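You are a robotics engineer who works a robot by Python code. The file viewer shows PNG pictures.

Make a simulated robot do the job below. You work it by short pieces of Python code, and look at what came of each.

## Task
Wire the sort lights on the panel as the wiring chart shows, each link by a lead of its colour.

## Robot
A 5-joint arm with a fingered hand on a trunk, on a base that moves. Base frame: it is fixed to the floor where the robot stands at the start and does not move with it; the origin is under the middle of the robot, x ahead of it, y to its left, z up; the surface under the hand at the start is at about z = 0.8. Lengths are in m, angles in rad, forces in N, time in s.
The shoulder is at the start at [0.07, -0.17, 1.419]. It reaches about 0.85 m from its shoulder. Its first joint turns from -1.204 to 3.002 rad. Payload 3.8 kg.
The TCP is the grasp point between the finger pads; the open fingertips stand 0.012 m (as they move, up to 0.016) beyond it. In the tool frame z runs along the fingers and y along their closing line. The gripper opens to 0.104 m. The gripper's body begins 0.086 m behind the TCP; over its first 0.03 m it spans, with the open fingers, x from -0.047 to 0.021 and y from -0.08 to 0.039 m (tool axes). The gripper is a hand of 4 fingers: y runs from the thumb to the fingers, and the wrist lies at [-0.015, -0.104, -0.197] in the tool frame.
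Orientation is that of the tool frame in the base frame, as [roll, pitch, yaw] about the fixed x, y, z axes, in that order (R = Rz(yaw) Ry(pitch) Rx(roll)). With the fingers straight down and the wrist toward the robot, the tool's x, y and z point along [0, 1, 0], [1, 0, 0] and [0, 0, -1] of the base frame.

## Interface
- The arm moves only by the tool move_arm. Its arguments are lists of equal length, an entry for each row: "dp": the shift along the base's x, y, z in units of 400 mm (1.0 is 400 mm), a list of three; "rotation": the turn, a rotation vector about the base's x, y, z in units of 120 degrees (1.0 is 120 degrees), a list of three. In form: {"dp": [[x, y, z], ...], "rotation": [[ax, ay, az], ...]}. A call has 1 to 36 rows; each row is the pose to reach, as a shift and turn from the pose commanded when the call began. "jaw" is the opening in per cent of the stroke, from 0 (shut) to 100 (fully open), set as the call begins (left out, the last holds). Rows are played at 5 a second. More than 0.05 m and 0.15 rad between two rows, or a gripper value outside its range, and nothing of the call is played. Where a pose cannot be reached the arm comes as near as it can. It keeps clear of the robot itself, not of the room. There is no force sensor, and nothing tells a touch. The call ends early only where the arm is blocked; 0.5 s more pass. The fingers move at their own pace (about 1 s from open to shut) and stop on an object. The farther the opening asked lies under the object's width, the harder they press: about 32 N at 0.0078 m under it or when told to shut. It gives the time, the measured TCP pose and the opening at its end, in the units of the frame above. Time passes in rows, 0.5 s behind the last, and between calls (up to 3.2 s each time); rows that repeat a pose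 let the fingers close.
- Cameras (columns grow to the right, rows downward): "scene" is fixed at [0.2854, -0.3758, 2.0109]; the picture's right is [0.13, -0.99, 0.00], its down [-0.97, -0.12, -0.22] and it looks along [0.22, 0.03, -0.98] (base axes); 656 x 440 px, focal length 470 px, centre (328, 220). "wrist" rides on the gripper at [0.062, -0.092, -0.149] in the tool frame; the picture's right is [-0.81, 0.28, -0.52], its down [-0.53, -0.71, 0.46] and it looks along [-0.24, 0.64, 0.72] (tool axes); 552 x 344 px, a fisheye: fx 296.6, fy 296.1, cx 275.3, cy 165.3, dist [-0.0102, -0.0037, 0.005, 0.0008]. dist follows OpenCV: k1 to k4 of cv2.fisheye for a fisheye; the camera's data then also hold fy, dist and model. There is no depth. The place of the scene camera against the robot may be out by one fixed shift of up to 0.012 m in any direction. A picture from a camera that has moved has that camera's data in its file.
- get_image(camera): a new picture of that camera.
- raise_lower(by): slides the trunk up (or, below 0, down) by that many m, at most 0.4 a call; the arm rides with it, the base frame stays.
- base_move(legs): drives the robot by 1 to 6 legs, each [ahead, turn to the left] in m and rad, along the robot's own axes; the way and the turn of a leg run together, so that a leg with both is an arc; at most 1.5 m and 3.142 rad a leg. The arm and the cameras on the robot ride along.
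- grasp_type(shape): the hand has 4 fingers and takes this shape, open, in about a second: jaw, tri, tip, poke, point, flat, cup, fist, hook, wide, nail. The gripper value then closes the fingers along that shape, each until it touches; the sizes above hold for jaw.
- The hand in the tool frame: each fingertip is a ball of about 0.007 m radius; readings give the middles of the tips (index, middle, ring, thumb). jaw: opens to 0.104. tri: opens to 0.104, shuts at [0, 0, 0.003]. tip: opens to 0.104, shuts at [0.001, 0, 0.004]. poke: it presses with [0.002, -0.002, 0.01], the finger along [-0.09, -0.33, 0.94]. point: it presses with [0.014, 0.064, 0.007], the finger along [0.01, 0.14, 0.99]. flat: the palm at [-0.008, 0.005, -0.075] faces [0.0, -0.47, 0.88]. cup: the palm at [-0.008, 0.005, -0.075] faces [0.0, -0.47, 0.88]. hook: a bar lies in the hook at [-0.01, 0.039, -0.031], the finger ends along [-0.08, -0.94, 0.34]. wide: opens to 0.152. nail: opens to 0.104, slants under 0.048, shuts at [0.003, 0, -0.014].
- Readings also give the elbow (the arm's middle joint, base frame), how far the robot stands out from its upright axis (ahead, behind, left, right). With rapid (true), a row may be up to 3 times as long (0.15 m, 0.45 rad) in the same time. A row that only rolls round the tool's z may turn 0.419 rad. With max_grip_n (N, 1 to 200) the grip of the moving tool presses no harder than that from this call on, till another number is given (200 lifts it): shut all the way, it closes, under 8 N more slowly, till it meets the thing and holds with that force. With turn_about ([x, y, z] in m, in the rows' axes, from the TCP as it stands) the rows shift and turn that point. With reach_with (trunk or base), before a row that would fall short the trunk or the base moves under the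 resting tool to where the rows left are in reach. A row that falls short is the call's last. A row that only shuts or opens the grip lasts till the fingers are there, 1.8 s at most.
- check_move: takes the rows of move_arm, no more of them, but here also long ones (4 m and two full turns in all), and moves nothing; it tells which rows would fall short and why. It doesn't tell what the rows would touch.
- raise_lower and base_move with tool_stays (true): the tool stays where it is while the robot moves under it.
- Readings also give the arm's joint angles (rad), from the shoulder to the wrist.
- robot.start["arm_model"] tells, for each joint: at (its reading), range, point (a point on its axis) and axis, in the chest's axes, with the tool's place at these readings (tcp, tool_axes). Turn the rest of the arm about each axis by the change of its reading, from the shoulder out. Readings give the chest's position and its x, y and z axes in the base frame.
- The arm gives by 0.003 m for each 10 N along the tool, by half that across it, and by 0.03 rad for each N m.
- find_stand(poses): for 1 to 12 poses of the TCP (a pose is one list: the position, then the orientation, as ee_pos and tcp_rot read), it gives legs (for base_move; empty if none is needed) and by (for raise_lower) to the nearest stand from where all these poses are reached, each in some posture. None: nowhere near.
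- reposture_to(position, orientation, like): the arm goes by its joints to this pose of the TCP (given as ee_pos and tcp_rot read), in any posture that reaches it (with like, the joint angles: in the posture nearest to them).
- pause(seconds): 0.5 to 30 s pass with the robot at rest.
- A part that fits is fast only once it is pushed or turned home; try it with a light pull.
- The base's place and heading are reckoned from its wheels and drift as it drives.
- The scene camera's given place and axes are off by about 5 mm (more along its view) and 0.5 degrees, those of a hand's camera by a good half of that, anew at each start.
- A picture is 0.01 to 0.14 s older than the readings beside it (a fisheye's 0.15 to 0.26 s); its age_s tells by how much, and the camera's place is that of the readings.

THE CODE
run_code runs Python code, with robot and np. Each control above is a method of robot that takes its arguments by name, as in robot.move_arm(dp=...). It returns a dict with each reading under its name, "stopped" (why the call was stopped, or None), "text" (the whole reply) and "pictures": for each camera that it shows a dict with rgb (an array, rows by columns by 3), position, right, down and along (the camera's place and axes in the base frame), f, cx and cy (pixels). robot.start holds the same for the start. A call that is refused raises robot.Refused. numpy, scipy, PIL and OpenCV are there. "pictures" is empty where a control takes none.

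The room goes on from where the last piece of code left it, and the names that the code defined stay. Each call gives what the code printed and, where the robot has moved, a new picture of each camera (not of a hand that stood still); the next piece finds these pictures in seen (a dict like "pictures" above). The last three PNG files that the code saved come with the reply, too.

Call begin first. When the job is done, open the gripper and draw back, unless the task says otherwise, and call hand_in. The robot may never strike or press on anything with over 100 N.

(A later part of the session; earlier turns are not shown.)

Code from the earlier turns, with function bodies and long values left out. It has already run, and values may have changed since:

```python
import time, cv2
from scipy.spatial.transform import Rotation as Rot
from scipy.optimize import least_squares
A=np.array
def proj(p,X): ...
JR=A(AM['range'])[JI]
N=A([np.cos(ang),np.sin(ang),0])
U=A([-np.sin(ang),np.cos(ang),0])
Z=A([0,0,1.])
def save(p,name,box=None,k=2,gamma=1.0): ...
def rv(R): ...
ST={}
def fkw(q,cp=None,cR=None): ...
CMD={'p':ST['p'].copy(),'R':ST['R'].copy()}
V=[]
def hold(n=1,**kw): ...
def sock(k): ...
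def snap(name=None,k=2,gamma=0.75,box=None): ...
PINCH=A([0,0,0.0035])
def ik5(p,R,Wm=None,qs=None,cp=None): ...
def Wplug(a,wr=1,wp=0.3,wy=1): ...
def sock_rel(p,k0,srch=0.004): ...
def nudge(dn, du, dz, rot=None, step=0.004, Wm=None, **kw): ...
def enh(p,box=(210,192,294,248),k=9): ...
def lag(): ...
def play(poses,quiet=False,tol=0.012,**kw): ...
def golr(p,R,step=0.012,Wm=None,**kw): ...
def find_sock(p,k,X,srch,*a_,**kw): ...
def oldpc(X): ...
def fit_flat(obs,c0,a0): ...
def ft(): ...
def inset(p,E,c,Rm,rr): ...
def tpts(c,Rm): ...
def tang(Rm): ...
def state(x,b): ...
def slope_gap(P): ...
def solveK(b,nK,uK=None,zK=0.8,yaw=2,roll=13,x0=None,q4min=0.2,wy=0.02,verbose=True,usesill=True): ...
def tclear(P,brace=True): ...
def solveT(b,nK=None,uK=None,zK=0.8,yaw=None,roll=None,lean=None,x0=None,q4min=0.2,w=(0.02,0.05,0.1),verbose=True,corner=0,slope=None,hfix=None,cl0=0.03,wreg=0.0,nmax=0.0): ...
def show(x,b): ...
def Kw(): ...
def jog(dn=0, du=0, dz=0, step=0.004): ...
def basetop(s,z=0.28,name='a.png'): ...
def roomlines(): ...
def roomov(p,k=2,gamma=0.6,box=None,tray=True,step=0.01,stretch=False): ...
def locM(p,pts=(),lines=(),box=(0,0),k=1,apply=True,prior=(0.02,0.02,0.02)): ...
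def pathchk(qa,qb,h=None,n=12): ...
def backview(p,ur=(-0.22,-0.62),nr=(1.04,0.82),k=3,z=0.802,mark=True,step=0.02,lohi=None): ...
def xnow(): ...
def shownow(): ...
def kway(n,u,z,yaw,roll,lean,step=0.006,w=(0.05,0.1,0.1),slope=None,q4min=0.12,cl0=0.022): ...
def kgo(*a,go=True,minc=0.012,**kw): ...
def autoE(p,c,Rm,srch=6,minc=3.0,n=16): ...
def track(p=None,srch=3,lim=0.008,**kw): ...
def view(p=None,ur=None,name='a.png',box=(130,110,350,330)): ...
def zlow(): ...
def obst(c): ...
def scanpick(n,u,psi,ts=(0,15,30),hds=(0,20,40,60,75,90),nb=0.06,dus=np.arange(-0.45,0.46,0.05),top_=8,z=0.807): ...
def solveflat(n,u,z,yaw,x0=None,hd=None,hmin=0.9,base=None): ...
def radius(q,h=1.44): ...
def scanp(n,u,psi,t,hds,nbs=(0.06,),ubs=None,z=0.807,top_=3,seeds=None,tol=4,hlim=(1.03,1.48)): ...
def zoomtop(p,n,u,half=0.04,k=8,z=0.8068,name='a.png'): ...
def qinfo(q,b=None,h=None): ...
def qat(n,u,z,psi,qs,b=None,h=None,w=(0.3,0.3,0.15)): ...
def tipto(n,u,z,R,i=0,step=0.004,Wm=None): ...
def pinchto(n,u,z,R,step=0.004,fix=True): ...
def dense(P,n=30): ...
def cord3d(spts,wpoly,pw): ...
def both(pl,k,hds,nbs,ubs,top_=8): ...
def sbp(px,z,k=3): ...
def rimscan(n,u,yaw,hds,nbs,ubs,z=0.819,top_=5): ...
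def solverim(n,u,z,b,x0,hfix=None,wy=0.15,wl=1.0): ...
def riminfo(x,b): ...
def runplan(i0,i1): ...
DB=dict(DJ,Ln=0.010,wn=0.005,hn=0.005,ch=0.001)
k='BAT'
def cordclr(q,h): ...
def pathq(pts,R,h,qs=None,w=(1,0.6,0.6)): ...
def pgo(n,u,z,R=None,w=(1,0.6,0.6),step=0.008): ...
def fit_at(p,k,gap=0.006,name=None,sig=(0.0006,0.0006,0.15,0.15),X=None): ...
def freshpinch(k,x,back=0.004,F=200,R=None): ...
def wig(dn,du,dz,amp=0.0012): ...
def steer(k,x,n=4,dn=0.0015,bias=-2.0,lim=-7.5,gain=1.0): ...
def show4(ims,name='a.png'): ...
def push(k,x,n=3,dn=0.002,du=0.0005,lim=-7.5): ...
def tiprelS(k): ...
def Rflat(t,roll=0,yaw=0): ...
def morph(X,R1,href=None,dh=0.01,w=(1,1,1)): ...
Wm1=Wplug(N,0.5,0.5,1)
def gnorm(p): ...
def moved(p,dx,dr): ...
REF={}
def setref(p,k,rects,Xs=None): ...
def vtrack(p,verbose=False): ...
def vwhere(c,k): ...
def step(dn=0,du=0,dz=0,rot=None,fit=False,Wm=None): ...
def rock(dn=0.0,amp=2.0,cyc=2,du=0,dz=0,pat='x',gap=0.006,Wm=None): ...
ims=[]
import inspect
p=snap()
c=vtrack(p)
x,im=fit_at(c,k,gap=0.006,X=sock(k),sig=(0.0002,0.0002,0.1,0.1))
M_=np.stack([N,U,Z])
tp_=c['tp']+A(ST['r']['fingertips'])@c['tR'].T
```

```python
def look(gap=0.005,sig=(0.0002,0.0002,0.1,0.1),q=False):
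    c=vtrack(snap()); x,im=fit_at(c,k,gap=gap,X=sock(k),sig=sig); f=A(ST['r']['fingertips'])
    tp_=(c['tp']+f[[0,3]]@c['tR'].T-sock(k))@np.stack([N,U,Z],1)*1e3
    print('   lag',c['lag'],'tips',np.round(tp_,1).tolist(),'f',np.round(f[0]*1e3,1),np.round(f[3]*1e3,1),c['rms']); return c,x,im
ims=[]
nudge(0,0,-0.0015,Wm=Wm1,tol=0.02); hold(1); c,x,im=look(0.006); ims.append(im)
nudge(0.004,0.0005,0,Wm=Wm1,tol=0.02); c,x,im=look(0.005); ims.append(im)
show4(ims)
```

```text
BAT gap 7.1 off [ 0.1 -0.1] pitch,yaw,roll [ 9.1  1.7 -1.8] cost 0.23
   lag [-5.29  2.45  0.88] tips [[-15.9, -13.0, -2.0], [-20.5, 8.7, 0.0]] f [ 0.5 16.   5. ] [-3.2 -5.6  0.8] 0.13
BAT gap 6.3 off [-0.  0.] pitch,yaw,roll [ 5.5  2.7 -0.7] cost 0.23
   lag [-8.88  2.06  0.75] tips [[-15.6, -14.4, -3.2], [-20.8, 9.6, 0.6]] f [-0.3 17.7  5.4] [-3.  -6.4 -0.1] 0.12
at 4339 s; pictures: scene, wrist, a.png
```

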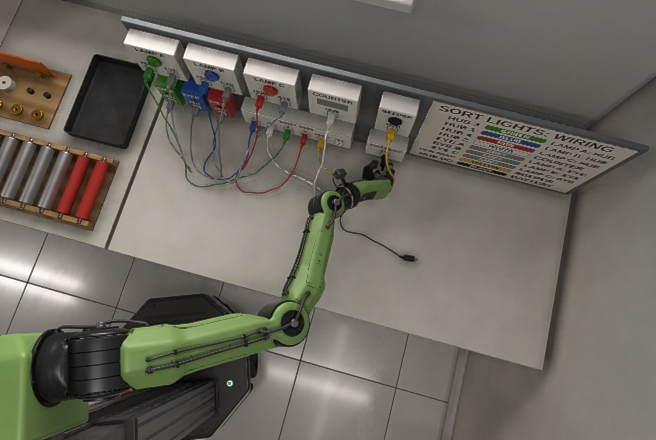

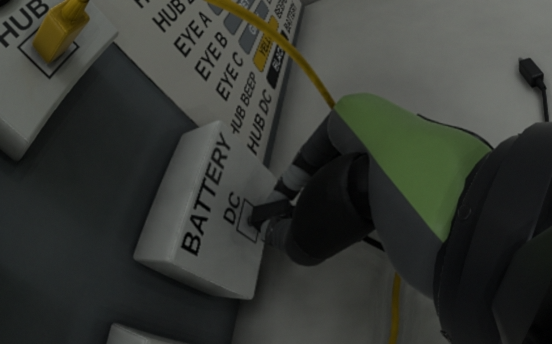

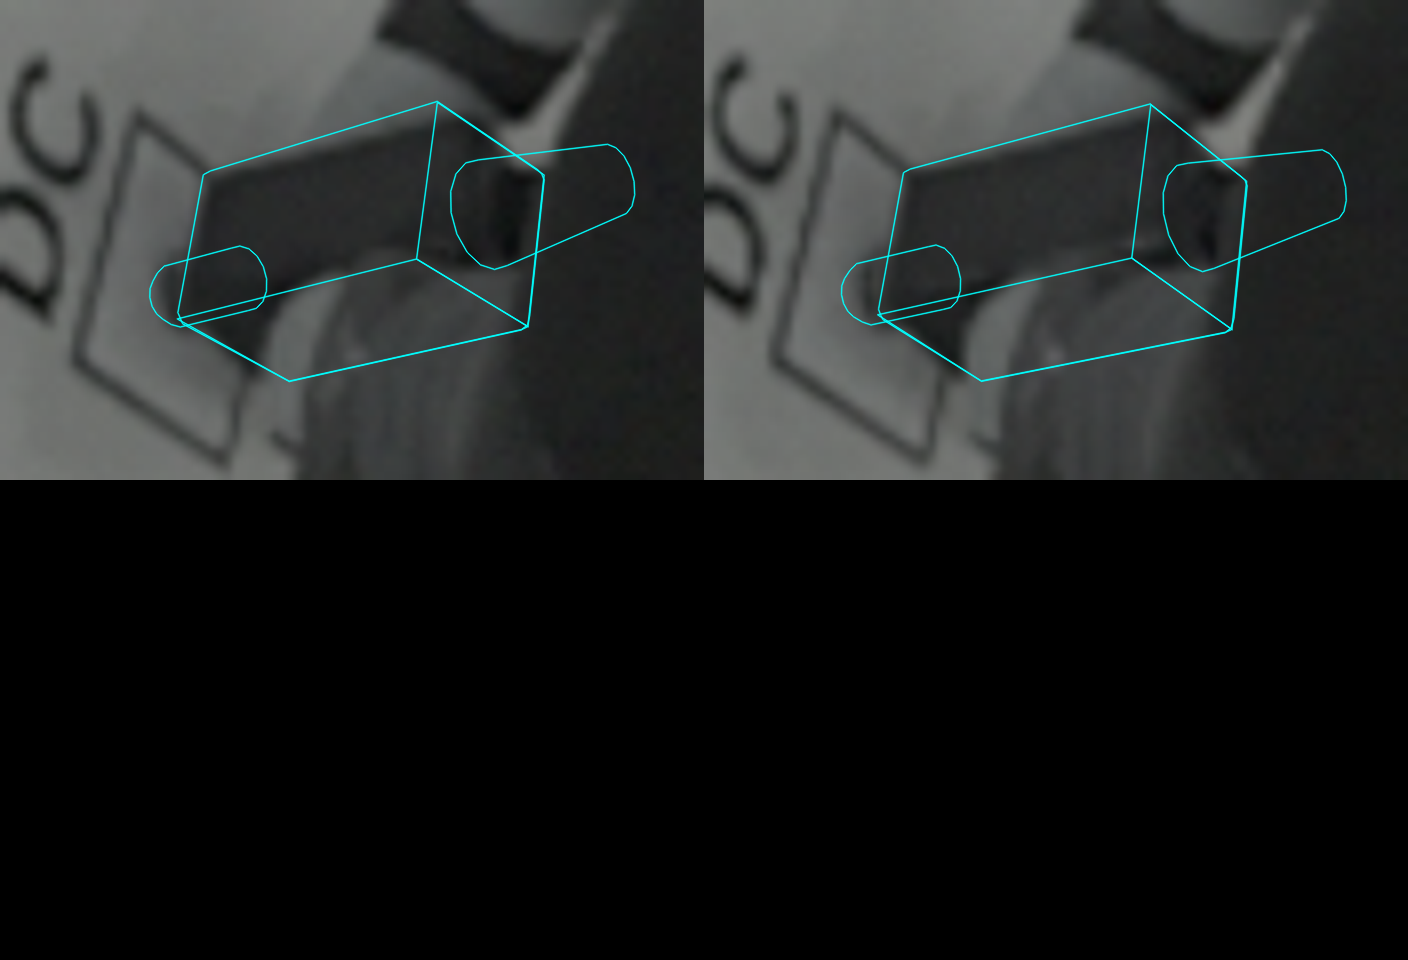

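```python
nudge(-0.005,0,0,Wm=Wm1,tol=0.02); hold(1); c,x,im=look(0.005); ims=[im]
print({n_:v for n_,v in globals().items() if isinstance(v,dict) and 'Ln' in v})
print(JR)
Xp=CMD['p']+CMD['R']@PINCH
for w in ((1,0.01,1),(1,1,0.01),(1,1,1)):
  for a in (-30,-20,-10,10,20):
    R1=Rot.from_rotvec(N*np.radians(a)).as_matrix()@CMD['R']; q=ST['q']; B=R1
    for _ in range(3): q=ik5(Xp-B@PINCH,R1,Wplug(N,*w),q); B=fkw(q)[1]
    print(w,a,np.round(q,2),np.round(np.degrees(M_@rv(B@CMD['R'].T)),1))
show4(ims)
```

```text
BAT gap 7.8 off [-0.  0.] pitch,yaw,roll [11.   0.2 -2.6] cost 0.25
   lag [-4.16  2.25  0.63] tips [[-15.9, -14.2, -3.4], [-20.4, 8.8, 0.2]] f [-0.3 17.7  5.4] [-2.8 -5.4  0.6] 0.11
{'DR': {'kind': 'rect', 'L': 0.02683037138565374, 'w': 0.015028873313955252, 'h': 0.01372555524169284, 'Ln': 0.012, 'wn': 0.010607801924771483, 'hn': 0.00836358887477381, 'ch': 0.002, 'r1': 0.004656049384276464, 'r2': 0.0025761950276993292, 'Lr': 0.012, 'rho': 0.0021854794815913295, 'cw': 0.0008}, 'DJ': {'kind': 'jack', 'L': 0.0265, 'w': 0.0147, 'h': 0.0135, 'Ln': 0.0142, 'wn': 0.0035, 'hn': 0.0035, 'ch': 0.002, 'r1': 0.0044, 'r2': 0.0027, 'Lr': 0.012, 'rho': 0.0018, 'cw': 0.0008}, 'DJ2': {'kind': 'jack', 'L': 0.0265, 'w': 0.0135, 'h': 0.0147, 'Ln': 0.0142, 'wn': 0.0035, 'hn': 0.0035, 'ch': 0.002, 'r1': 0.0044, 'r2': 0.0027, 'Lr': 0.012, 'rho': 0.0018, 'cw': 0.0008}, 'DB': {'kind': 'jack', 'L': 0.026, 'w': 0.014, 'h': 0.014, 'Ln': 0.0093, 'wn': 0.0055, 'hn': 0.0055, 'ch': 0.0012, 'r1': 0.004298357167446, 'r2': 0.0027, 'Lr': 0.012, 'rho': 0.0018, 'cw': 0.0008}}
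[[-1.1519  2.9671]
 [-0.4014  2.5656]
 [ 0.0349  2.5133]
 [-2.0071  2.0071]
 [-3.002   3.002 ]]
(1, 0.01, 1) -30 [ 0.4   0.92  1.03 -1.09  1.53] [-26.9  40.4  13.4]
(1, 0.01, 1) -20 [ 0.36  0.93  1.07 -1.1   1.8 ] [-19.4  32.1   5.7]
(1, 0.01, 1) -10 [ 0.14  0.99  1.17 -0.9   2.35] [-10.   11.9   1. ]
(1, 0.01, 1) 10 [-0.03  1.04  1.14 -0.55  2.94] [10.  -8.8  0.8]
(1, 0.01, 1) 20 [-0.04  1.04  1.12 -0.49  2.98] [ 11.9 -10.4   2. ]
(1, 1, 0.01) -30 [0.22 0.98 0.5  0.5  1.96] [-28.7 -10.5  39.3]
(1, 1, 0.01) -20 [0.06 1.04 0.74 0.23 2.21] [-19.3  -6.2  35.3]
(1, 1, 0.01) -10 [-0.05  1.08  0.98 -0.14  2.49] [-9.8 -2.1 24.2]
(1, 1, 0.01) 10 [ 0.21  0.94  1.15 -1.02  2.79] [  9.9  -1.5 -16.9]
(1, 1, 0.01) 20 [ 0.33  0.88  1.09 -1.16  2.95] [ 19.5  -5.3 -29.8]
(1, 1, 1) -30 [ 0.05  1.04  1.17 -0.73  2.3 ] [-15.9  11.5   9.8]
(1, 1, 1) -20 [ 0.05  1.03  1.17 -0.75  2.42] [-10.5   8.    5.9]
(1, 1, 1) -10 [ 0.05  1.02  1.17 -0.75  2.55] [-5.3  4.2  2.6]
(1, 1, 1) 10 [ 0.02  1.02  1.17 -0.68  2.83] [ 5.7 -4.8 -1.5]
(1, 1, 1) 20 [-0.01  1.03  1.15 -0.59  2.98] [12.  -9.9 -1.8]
at 4340 s; pictures: scene, wrist, a.png
```

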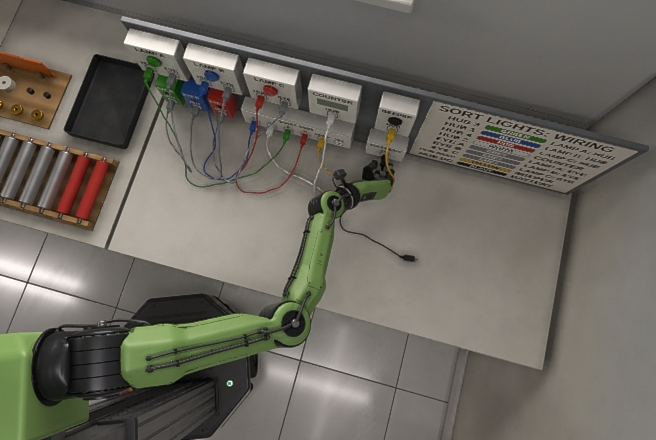

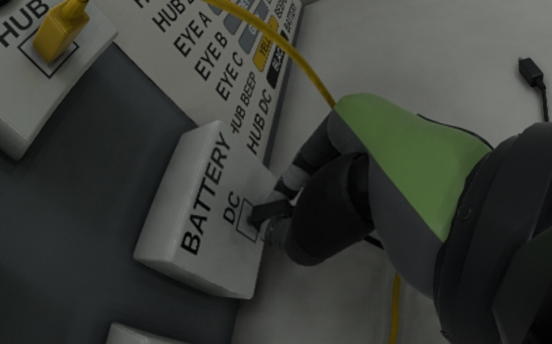

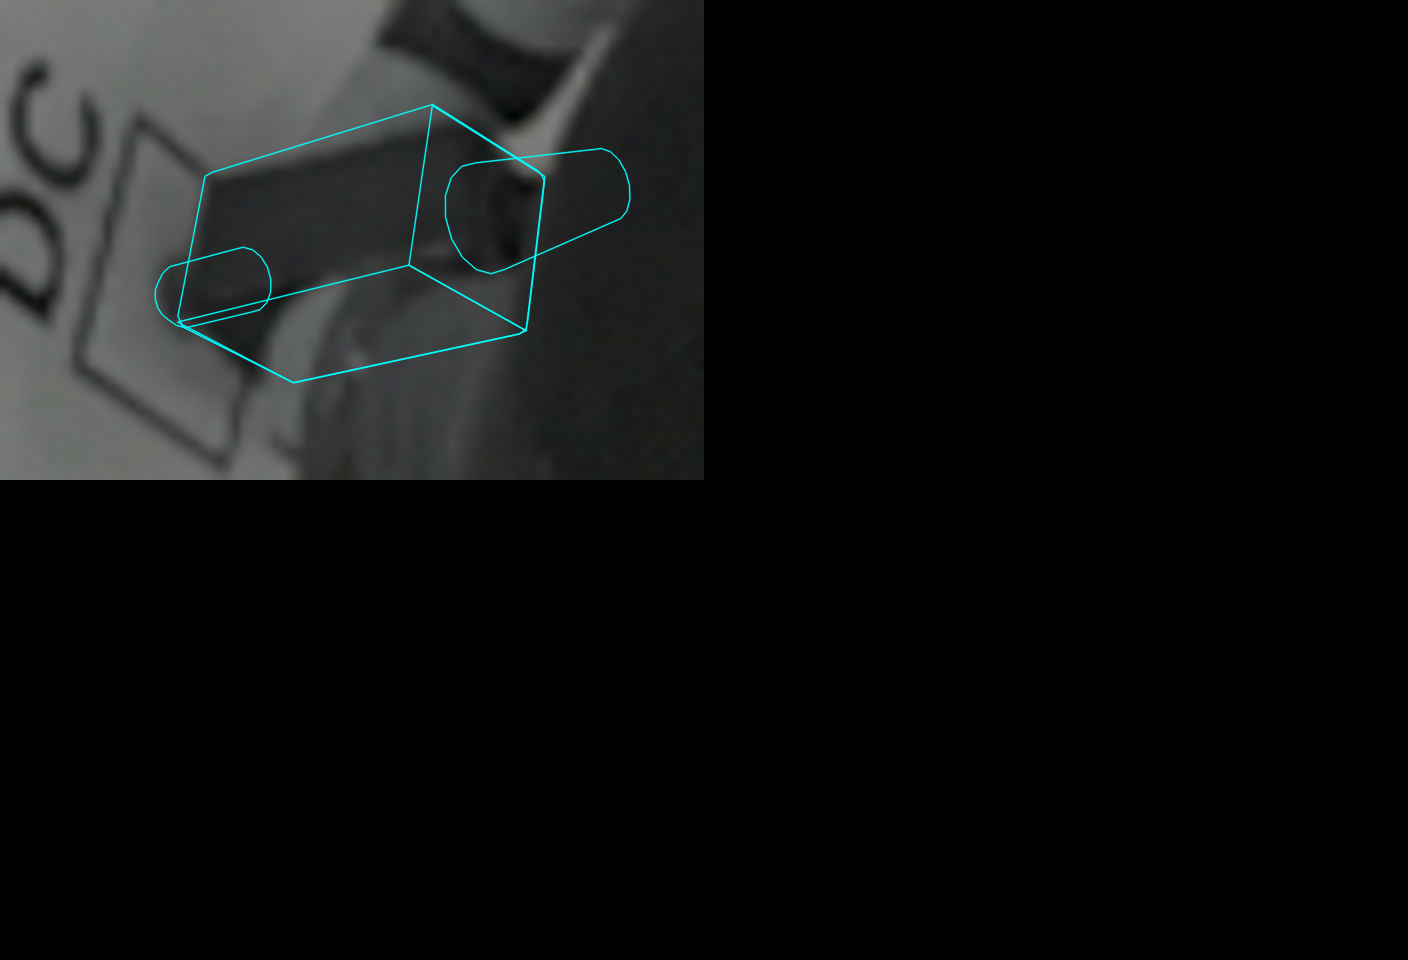

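```python
nudge(-0.003,0,0,Wm=Wm1,tol=0.02); hold(1); c,x,im=look(0.005)
hold(4,jaw=28); c,x,im=look(0.005); P0=CMD['p'].copy(); R0_=CMD['R'].copy()
save(np.hstack([im,enh(c,box=(228,185,316,245),k=8)]),'a.png',k=1)
```

```text
BAT gap 7.9 off [ 0.1 -0. ] pitch,yaw,roll [11.6 -0.9 -1.3] cost 0.28
   lag [-1.79  2.47  0.49] tips [[-16.5, -14.0, -3.5], [-20.2, 9.5, 1.2]] f [-0.3 17.7  5.4] [-1.5 -6.1  0.9] 0.12
BAT gap 6.2 off [-0.  0.] pitch,yaw,roll [ 2.3 -5.9  2. ] cost 0.12
   lag [-1.53  3.44 -0.56] tips [[-17.2, -18.1, -3.9], [-16.7, 26.5, 4.1]] f [ 0.6 22.6  4. ] [  1.  -22.7   2.6] 0.13
at 4346 s; pictures: scene, wrist, a.png
```

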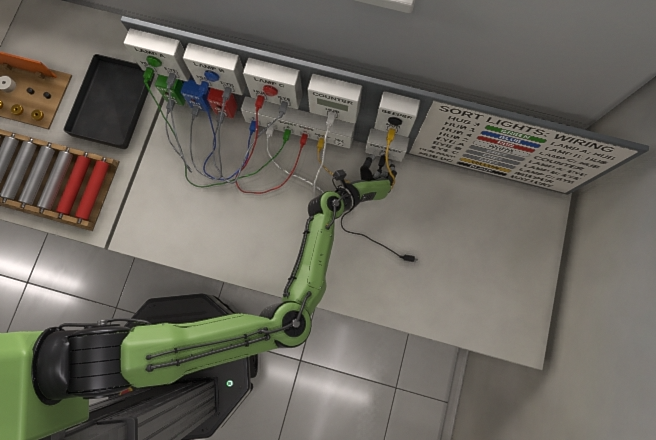

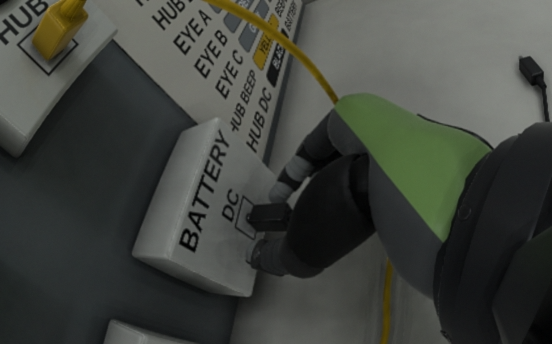

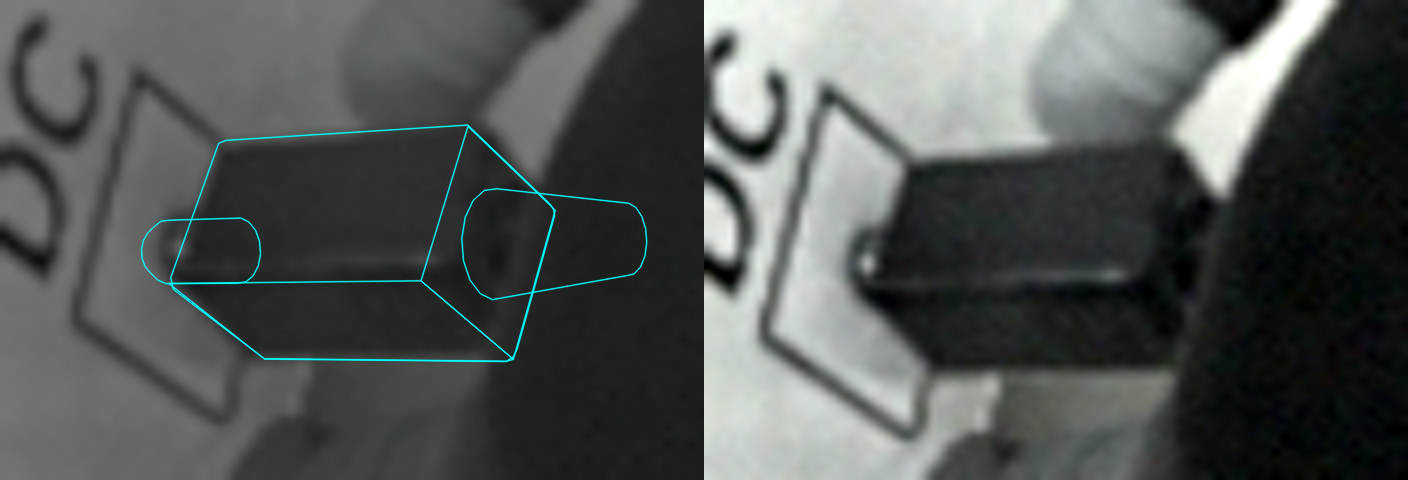

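```python
def msnap(n=4):
    ps=[snap() for _ in range(n)]; p=dict(ps[-1]); p['rgb']=np.mean([q['rgb'].astype(float) for q in ps],0).round().astype(np.uint8); p['rgbf']=np.mean([q['rgb'].astype(float) for q in ps],0); return p
def crop(p,X,half=(44,30),kk=8,g=0.7):
    uv=proj(p,A([X]))[0]; a=p.get('rgbf',p['rgb']).astype(np.float32); Mx=A([[1/kk,0,uv[0]-half[0]],[0,1/kk,uv[1]-half[1]]],float)
    b=cv2.warpAffine(a,Mx,(2*half[0]*kk,2*half[1]*kk),flags=cv2.INTER_CUBIC|cv2.WARP_INVERSE_MAP); lo,hi=np.percentile(b,0.5),np.percentile(b,99.5)
    return (255*np.clip((b-lo)/(hi-lo),0,1)**g).astype(np.uint8)
VW=[vtrack(msnap())]
golr(P0+0.018*Z,R0_,step=0.006,Wm=Wm1); golr(P0+0.018*Z-0.025*N,R0_,step=0.008,Wm=Wm1); hold(1); VW.append(vtrack(msnap()))
golr(P0+0.02*Z-0.025*N+0.035*U,R0_,step=0.008,Wm=Wm1); hold(1); VW.append(vtrack(msnap()))
golr(P0+0.03*Z+0.002*N+0.035*U,R0_,step=0.008,Wm=Wm1); hold(1); VW.append(vtrack(msnap()))
for v in VW: print(v['rms'],v['nf'],np.round(M_@(v['position']-sock(k))*1e3))
show4([crop(v,sock(k)-0.016*N) for v in VW])
```

```text
0.13 51 [-124.   82.  138.]
0.13 57 [-150.   85.  152.]
0.38 57 [-149.  118.  157.]
0.4 47 [-122.  118.  167.]
at 4353 s; pictures: scene, wrist, a.png
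```

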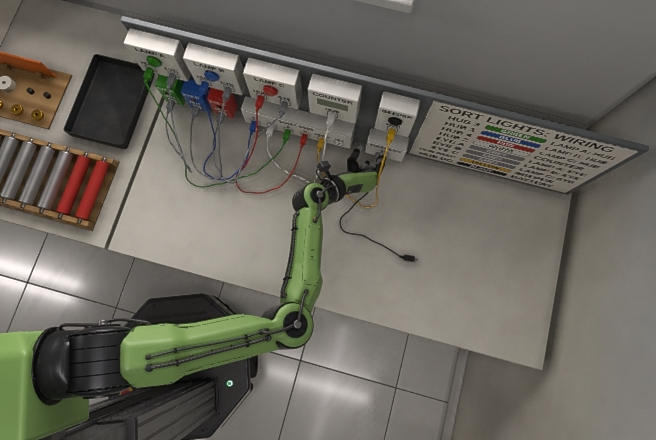

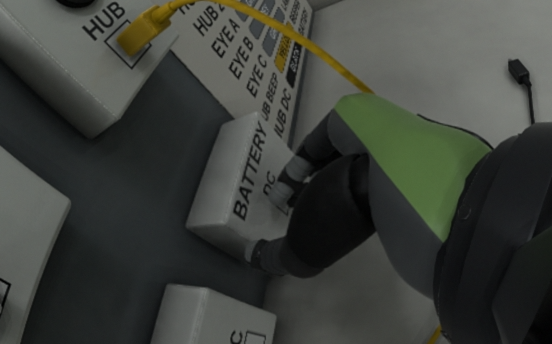

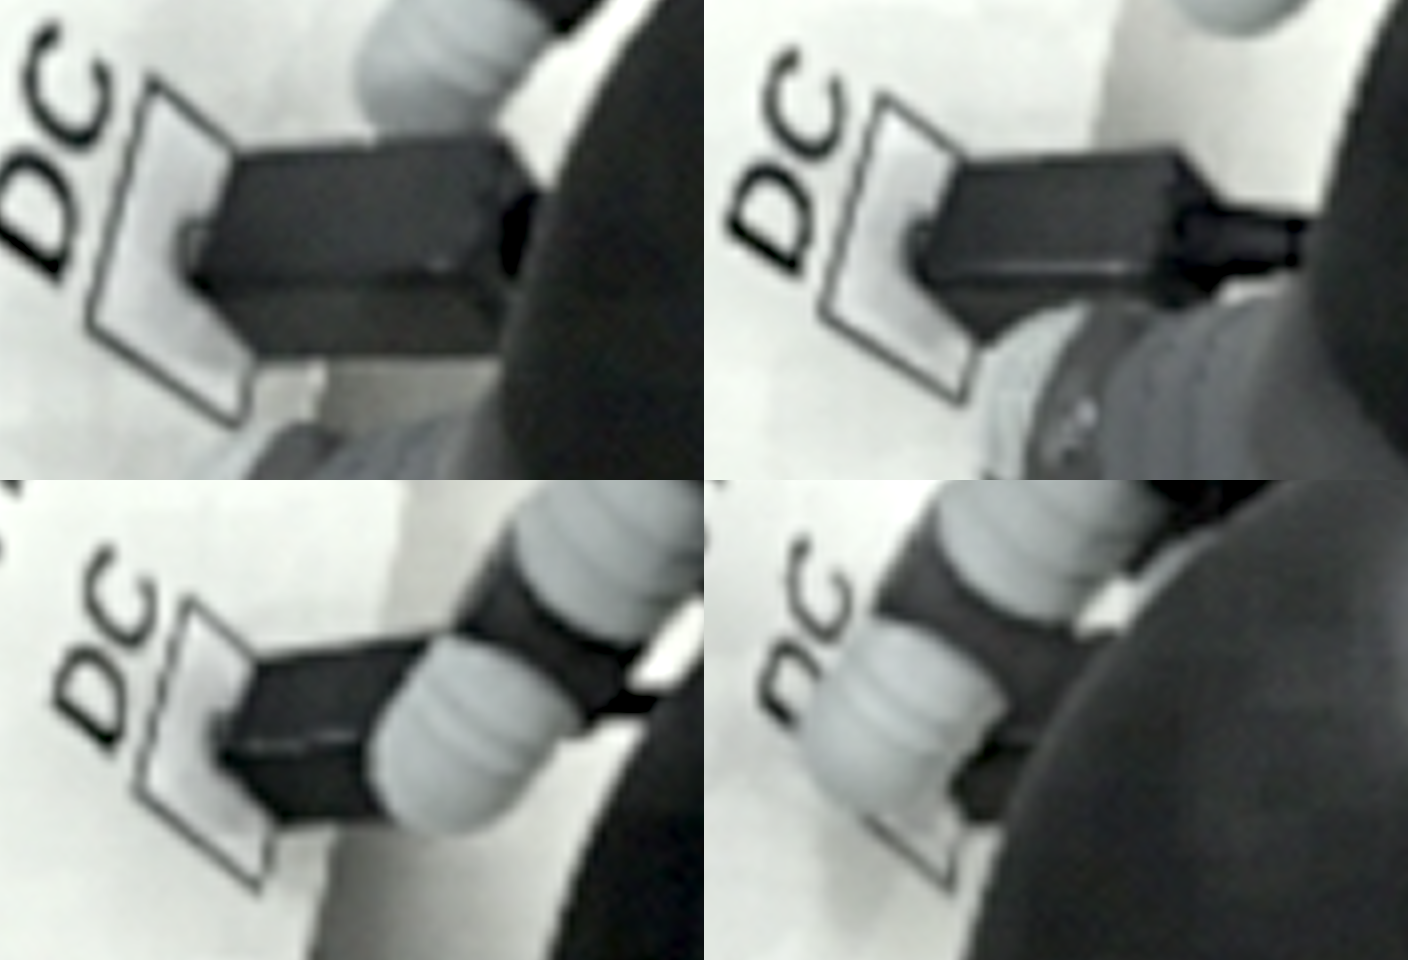

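```python
golr(P0+0.03*Z-0.02*N+0.04*U,R0_,step=0.008,Wm=Wm1); golr(P0+0.028*Z-0.025*N+0.07*U,R0_,step=0.008,Wm=Wm1); hold(1); VW.append(vtrack(msnap()))
golr(P0+0.005*Z-0.025*N+0.07*U,R0_,step=0.008,Wm=Wm1); hold(1); VW.append(vtrack(msnap()))
for v in VW[-2:]: print(v['rms'],v['nf'],np.round(M_@(v['position']-sock(k))*1e3))
show4([crop(v,sock(k)-0.016*N) for v in VW[-2:]])
```

```text
0.8 47 [-146.  149.  166.]
0.53 40 [-144.  148.  147.]
at 4357 s; pictures: scene, wrist, a.png
```

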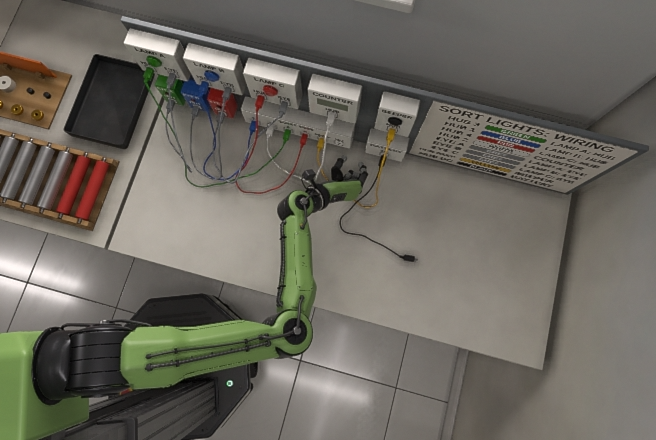

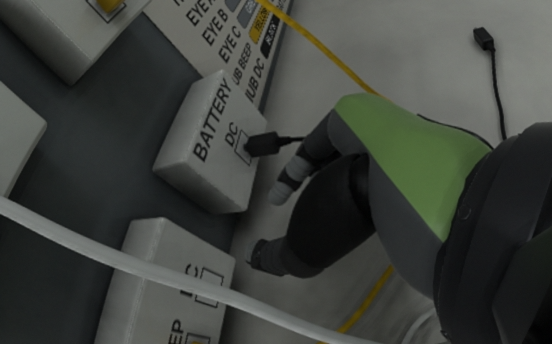

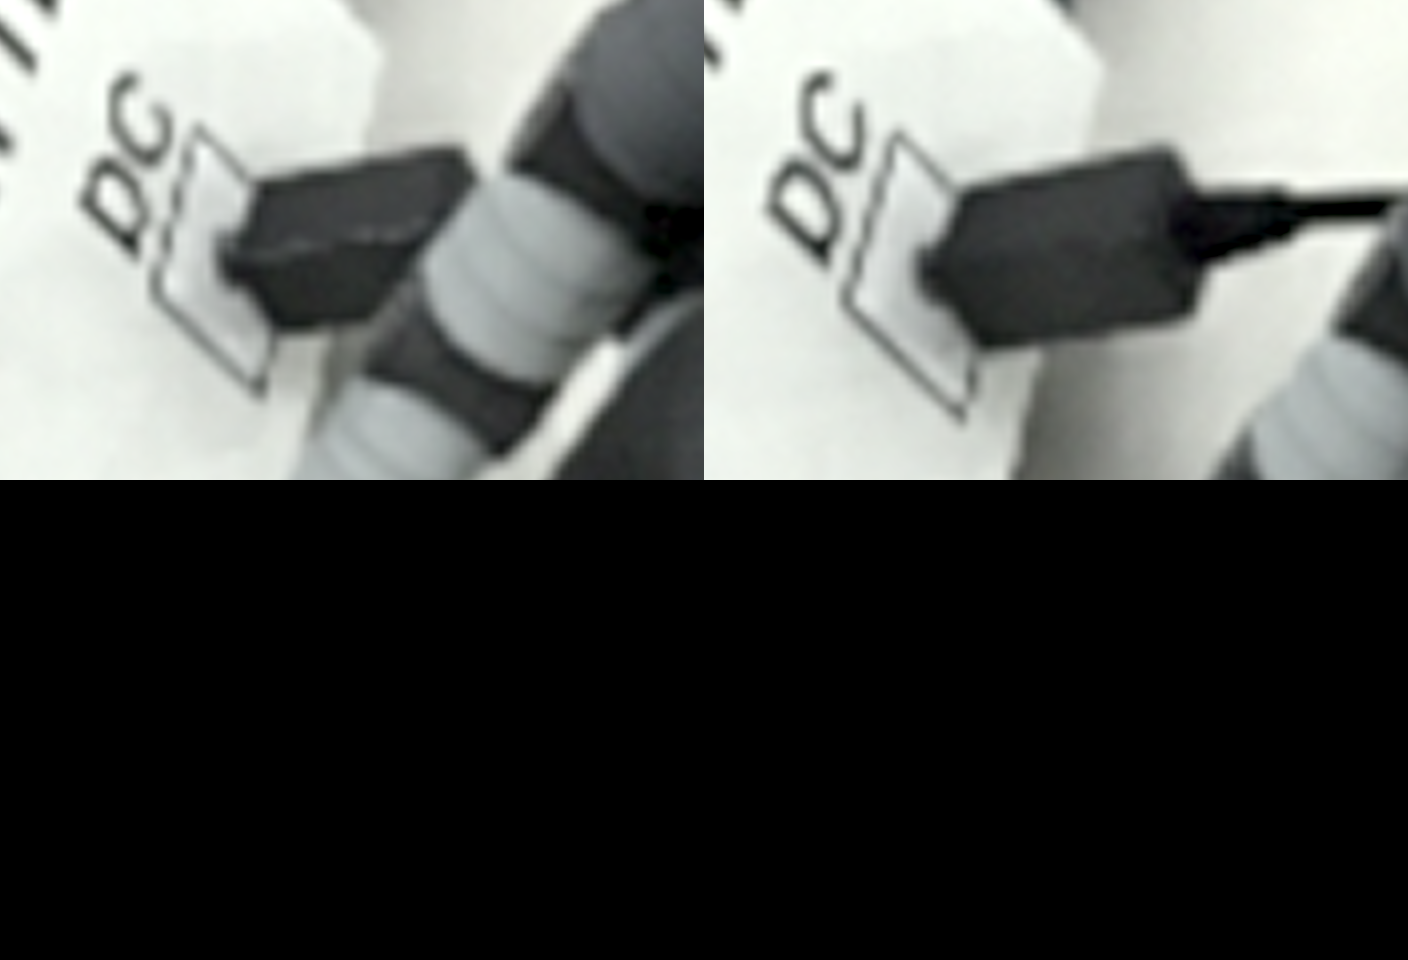

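```python
from scipy.ndimage import map_coordinates
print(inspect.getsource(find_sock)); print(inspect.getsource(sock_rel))
_sp=A([[np.cos(a)*np.cos(b),np.sin(a)*np.cos(b),np.sin(b)] for a in np.linspace(0,2*np.pi,16,endpoint=False) for b in np.linspace(-1.4,1.4,7)])
def ppose(x,X):
    R=np.stack([N,U,Z],1)@Rot.from_rotvec([x[3],x[1],x[2]]).as_matrix(); return X-R[:,0]*x[0],R      # centre of the front face
def silh(p,X,x,dm,rho=0.0012):
    f,R=ppose(x,X); C=A([[a,b*(dm[1]/2-rho),c_*(dm[2]/2-rho)] for a in(-rho,-dm[0]+rho) for b in(-1,1) for c_ in(-1,1)])
    P=(C[:,None]+rho*_sp[None]).reshape(-1,3); uv=proj(p,f+P@R.T); return uv
def sedges(p,X,x,dm,skip=None,thr=1.7):
    uv=silh(p,X,x,dm); H=cv2.convexHull(uv.astype(np.float32))[:,0].astype(float); ctr=H.mean(0); g=p.get('rgbf',p['rgb']).astype(float).mean(2); E=[]
    for a,b in zip(H,np.roll(H,-1,0)):
        L=np.linalg.norm(b-a)
        if L<4: continue
        t=(b-a)/L; n=A([t[1],-t[0]]); n*=np.sign(n@(a-ctr))
        for s in np.arange(0.8,L-0.5,1.0):
            o=a+s*t; d=np.arange(-3,3.01,0.1); pr=map_coordinates(g,(o[None]+d[:,None]*n)[:,::-1].T,order=3); gr=np.gradient(pr); i=np.argmax(gr)
            if 10<i<50:
                lo,hi=pr[max(0,i-15)],pr[min(60,i+15)]
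                if hi>thr*lo and (skip is None or not skip(o)):
                    w=np.clip(gr-0.4*gr[i],0,None)*(np.abs(d-d[i])<1.3); E.append(np.r_[o+n*(w@d/w.sum()),n])
    return A(E)
def eres(p,X,x,dm,E):
    uv=silh(p,X,x,dm); H=cv2.convexHull(uv.astype(np.float32),returnPoints=False)[:,0]; H=uv[H]; a=H; b=np.roll(H,-1,0); t=b-a; L=np.linalg.norm(t,axis=1); ok=L>1e-6; n=np.stack([t[:,1],-t[:,0]],1)[ok]/L[ok,None]; a=a[ok]; n*=np.sign(((a-H.mean(0))*n).sum(1))[:,None]
    return ((E[:,None,:2]-a[None])*n[None]).sum(2).max(1)
def drawfit(p,X,x,dm,E=None):
    Xc=X-0.016*N; im=crop(p,Xc); o=proj(p,A([Xc]))[0]-[44,30]; T_=lambda uv: np.round((uv-o)*8*16).astype(np.int32)
    cv2.polylines(im,[T_(cv2.convexHull(silh(p,X,x,dm).astype(np.float32))[:,0])],True,(0,255,255),1,cv2.LINE_AA,4)
    cv2.polylines(im,[T_(proj(p,A([X+0.00275*(np.cos(t)*U+np.sin(t)*Z) for t in np.linspace(0,6.3,24)])))],True,(255,255,0),1,cv2.LINE_AA,4)
    if E is not None:
        for e in E: cv2.circle(im,tuple(T_(e[:2]).tolist()),24,(255,0,0),-1,cv2.LINE_AA,4)
    return im
use=[VW[0],VW[1],VW[2],VW[5]]
XS=[find_sock(v,k,sock(k),0.003)[2] for v in use]; print([np.round(M_@(X-sock(k))*1e3,2) for X in XS])
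x=A([0.006,0,-0.08,0]); dm=A([0.026,0.0135,0.0135])
for rep in range(3):
    Es=[sedges(v,X,x,dm) for v,X in zip(use,XS)]
    o=least_squares(lambda y:np.concatenate([eres(v,X,y[:4],y[4:],E) for v,X,E in zip(use,XS,Es)]),np.r_[x,dm],x_scale=[1e-3,.03,.03,.03,1e-3,1e-3,1e-3],loss='cauchy',f_scale=0.25,diff_step=None); x,dm=o.x[:4],o.x[4:]
    print(round(x[0]*1e3,2),np.round(np.degrees(x[1:]),1),np.round(dm*1e3,1),np.median(np.abs(o.fun)))
show4([drawfit(v,X,x,dm,E) for v,X,E in zip(use,XS,Es)])
```

```text
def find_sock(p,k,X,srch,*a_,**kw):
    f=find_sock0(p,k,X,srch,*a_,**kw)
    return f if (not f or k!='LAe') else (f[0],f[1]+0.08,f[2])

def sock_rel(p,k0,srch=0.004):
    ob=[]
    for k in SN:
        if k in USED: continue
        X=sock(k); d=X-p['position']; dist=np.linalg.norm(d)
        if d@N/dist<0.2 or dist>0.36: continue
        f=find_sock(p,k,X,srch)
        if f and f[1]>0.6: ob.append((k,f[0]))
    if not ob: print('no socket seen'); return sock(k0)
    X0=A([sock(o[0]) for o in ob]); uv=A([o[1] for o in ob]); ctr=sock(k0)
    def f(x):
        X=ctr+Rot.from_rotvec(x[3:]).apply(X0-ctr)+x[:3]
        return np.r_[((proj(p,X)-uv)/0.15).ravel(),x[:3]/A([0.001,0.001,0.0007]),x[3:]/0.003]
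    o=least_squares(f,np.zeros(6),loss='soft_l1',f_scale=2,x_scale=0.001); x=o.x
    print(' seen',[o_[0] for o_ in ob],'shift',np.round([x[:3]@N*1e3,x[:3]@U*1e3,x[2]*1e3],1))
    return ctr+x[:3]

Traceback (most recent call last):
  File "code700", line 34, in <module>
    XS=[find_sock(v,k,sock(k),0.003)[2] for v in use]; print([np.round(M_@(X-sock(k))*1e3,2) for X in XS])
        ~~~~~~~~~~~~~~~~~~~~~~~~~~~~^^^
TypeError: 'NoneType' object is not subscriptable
at 4357 s; pictures: none, as the robot has not moved
```

```python
def facemap(p,X,us,zs):
    P=X+us[None,:,None]*U+zs[:,None,None]*Z; uv=proj(p,P.reshape(-1,3)); g=p.get('rgbf',p['rgb']).astype(float).mean(2)
    return map_coordinates(g,uv[:,::-1].T,order=1).reshape(len(zs),len(us))
us=np.arange(0.03,-0.03,-0.00025); zs=np.arange(0.04,-0.016,-0.00025)
FM=[facemap(v,sock(k),us,zs) for v in [REF['p']]+use]
save(np.repeat(np.hstack([np.clip(f/np.percentile(f,98),0,1)*255 for f in FM]).astype(np.uint8)[:,:,None],3,2),'a.png',k=1)
print([None if f is None else np.round(M_@(f[2]-sock(k))*1e3,2) for f in [find_sock(v,k,sock(k),0.003) for v in use]])
```

```text
[None, None, None, array([-0.  ,  0.17, -0.38])]
at 4357 s; pictures: a.png
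```

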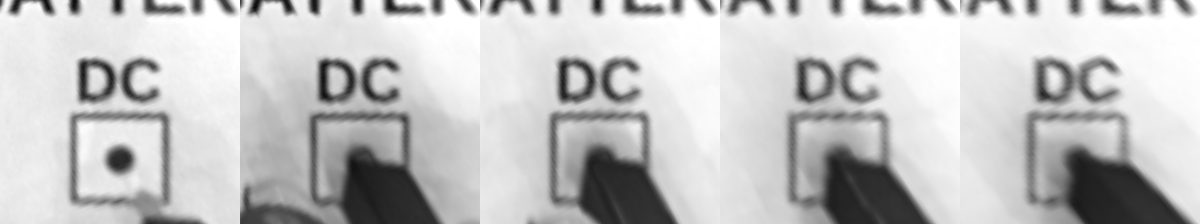

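```python
usr=np.arange(0.016,-0.016,-0.00025); zsr=np.arange(0.028,0.006,-0.00025)
def hp(f): f=np.log(f+3); return f-cv2.GaussianBlur(f,(0,0),12)
TREF=hp(cv2.GaussianBlur(facemap(REF['p'],sock('BAT'),usr,zsr),(0,0),1.0))
def regis(p,kk='BAT'):
    def f(y):
        a=hp(facemap(p,sock(kk)+y[0]*1e-3*U+y[1]*1e-3*Z,usr,zsr)); return (a/a.std()-TREF/TREF.std()).ravel()
    best=min(((np.sum(f([a,b])**2),a,b) for a in np.arange(-2,2.1,0.5) for b in np.arange(-2,2.1,0.5)))
    from scipy.optimize import minimize
    o=minimize(lambda y:np.mean(f(y)**2),best[1:],method='Nelder-Mead',options=dict(xatol=0.01,fatol=1e-5,initial_simplex=A(best[1:])+A([[0,0],[.3,0],[0,.3]])))
    return sock(kk)+o.x[0]*1e-3*U+o.x[1]*1e-3*Z
XS=[regis(v) for v in use]; print([np.round(M_@(X-sock(k))*1e3,2) for X in XS])
x=A([0.006,0,-0.08,0]); dm=A([0.026,0.0135,0.0135])
for rep in range(3):
    Es=[sedges(v,X,x,dm) for v,X in zip(use,XS)]
    o=least_squares(lambda y:np.concatenate([eres(v,X,y[:4],y[4:],E) for v,X,E in zip(use,XS,Es)]),np.r_[x,dm],x_scale=[1e-3,.03,.03,.03,1e-3,1e-3,1e-3],loss='cauchy',f_scale=0.25); x,dm=o.x[:4],o.x[4:]
    print(round(x[0]*1e3,2),np.round(np.degrees(x[1:]),1),np.round(dm*1e3,1),np.median(np.abs(o.fun)))
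show4([drawfit(v,X,x,dm,E) for v,X,E in zip(use,XS,Es)])
```

```text
[array([-0.  , -0.02, -0.06]), array([0.  , 0.03, 0.02]), array([ 0.  ,  0.31, -0.02]), array([ 0.  ,  0.56, -0.01])]
4.7 [-2.6 -2.4  6.7] [26.4 14.3 12.9] 0.11039599825249397
4.68 [-2.5 -2.5  7.3] [26.5 14.2 12.9] 0.1133493889997661
4.68 [-2.5 -2.5  7.2] [26.5 14.2 12.9] 0.11424558354264214
at 4357 s; pictures: a.png
```

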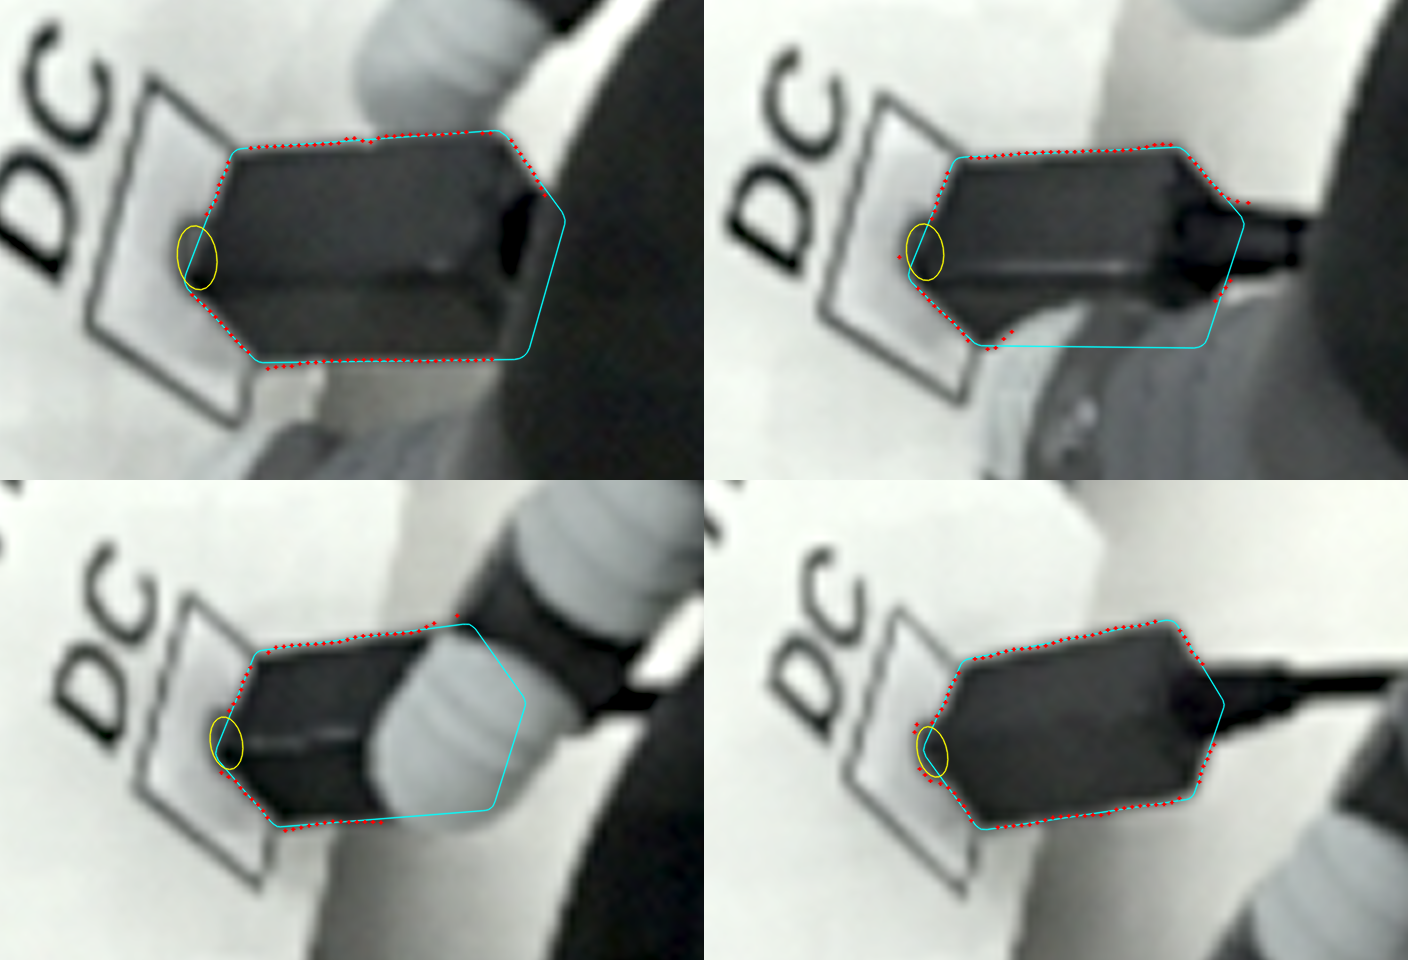

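```python
DMB=dm.copy()
def sfit(p,x0,kk='BAT',X=None,reg=(0.15,0.15,0.1),rep=3):
    X=regis(p,kk) if X is None else X; x=A(x0,float)
    for _ in range(rep):
        E=sedges(p,X,x,DMB)
        if len(E)<10: return x,None,X,9
        o=least_squares(lambda y:np.r_[eres(p,X,y,DMB,E),0.2*(y[1:]-A([0,0,x0[3]]))/A(reg)],x,x_scale=[1e-3,.03,.03,.03],loss='cauchy',f_scale=0.25); x=o.x
    return x,E,X,float(np.mean(np.abs(o.fun[:-3])<0.3))
def fmt(x): return 'gap %.1f pitch %.1f yaw %.1f roll %.1f'%(x[0]*1e3,*np.degrees(x[1:]))
print(len(V)); iref=[i for i,v in enumerate(V) if v['rgb'] is REF['p']['rgb']]; print(iref)
res=[]
for i in range(iref[0]+1,len(V)-24):
    c=vtrack(V[i]); best=None
    for g0 in (0.005,0.008,0.011):
        x,E,X,q_=sfit(c,[g0,0,0.03,0.12],X=sock(k))
        if E is not None and (best is None or q_*len(E)>best[0]): best=(q_*len(E),x,E,X)
    if best is None: print(i,'none'); continue
    print(i,fmt(best[1]),round(best[0]),'tcp',np.round(M_@(c['tp']-sock(k))*1e3,1)); res.append((c,best))
show4([drawfit(c,b[3],b[1],DMB,b[2]) for c,b in [res[-12],res[-8],res[-4],res[-3]]])
```

```text
1046
[992]
993 gap 6.9 pitch -27.7 yaw 21.6 roll 6.7 21 tcp [-38.6   1.5   2. ]
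994 gap 3.3 pitch -1.1 yaw 3.6 roll 19.6 21 tcp [-38.6   1.5   2. ]
995 gap 9.3 pitch -6.8 yaw 6.8 roll 7.9 21 tcp [-38.6   1.5   2. ]
996 gap 8.3 pitch -8.6 yaw 4.7 roll -14.0 28 tcp [-33.9   2.6   1.2]
997 gap 12.3 pitch 0.1 yaw 4.0 roll 8.9 37 tcp [-30.8   1.1   2.3]
998 gap 10.3 pitch -2.1 yaw 2.0 roll 7.7 64 tcp [-29.4   2.7   2.2]
999 gap 10.0 pitch -2.9 yaw 0.9 roll 6.7 51 tcp [-28.4   2.6   1.1]
1000 gap 10.0 pitch -3.0 yaw 1.3 roll 5.8 57 tcp [-28.5   2.5   1.2]
1001 gap 9.6 pitch -2.8 yaw 1.3 roll 6.9 51 tcp [-27.6   2.2   0.7]
1002 gap 9.0 pitch -2.1 yaw 1.8 roll 7.5 54 tcp [-26.6   1.8   0.7]
1003 gap 9.2 pitch -1.0 yaw 0.2 roll 7.3 57 tcp [-26.4   2.1   0.5]
1004 gap 9.1 pitch 0.8 yaw 0.4 roll 7.3 54 tcp [-26.2   2.2   1.6]
1005 gap 8.4 pitch 0.6 yaw 0.8 roll 6.8 60 tcp [-25.5   2.4   1.6]
1006 gap 8.1 pitch 1.4 yaw 0.4 roll 5.5 58 tcp [-25.1   2.4   1.8]
1007 gap 7.7 pitch 0.8 yaw 0.9 roll 6.5 58 tcp [-24.9   2.4   1.8]
1008 gap 7.1 pitch 0.5 yaw 1.6 roll 7.0 60 tcp [-24.    2.4   1.9]
1009 gap 6.3 pitch 0.4 yaw 2.4 roll 5.6 61 tcp [-23.2   2.2   2. ]
1010 gap 6.2 pitch 0.4 yaw 1.4 roll 5.8 57 tcp [-22.6   2.4   1.5]
1011 gap 5.5 pitch -0.4 yaw 4.3 roll 4.3 57 tcp [-22.    1.9   2. ]
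1012 gap 5.3 pitch 0.7 yaw 4.8 roll 4.5 54 tcp [-21.2   2.    2.1]
1013 gap 5.1 pitch 1.1 yaw 5.5 roll 4.9 55 tcp [-20.8   2.4   2.4]
1014 gap 5.0 pitch 1.2 yaw 5.1 roll 3.4 52 tcp [-20.5   2.5   2.1]
1015 gap 4.7 pitch 0.6 yaw 6.1 roll 6.1 50 tcp [-20.1   2.7   2.4]
1016 gap 4.8 pitch 1.5 yaw 5.4 roll 5.4 51 tcp [-20.1   2.6   2.4]
1017 gap 4.7 pitch 0.8 yaw 5.7 roll 5.0 48 tcp [-20.    2.7   2.3]
1018 gap 5.0 pitch 1.7 yaw 4.8 roll 3.7 50 tcp [-19.6   2.8   2.2]
1019 gap 4.9 pitch 1.4 yaw 4.6 roll 5.0 51 tcp [-19.9   3.    2.1]
1020 gap 4.9 pitch 1.3 yaw 4.2 roll 4.8 57 tcp [-20.5   3.2   1.9]
1021 gap 4.8 pitch -1.9 yaw -2.7 roll 7.8 76 tcp [-20.2   4.2   0.9]
at 4357 s; pictures: a.png
```

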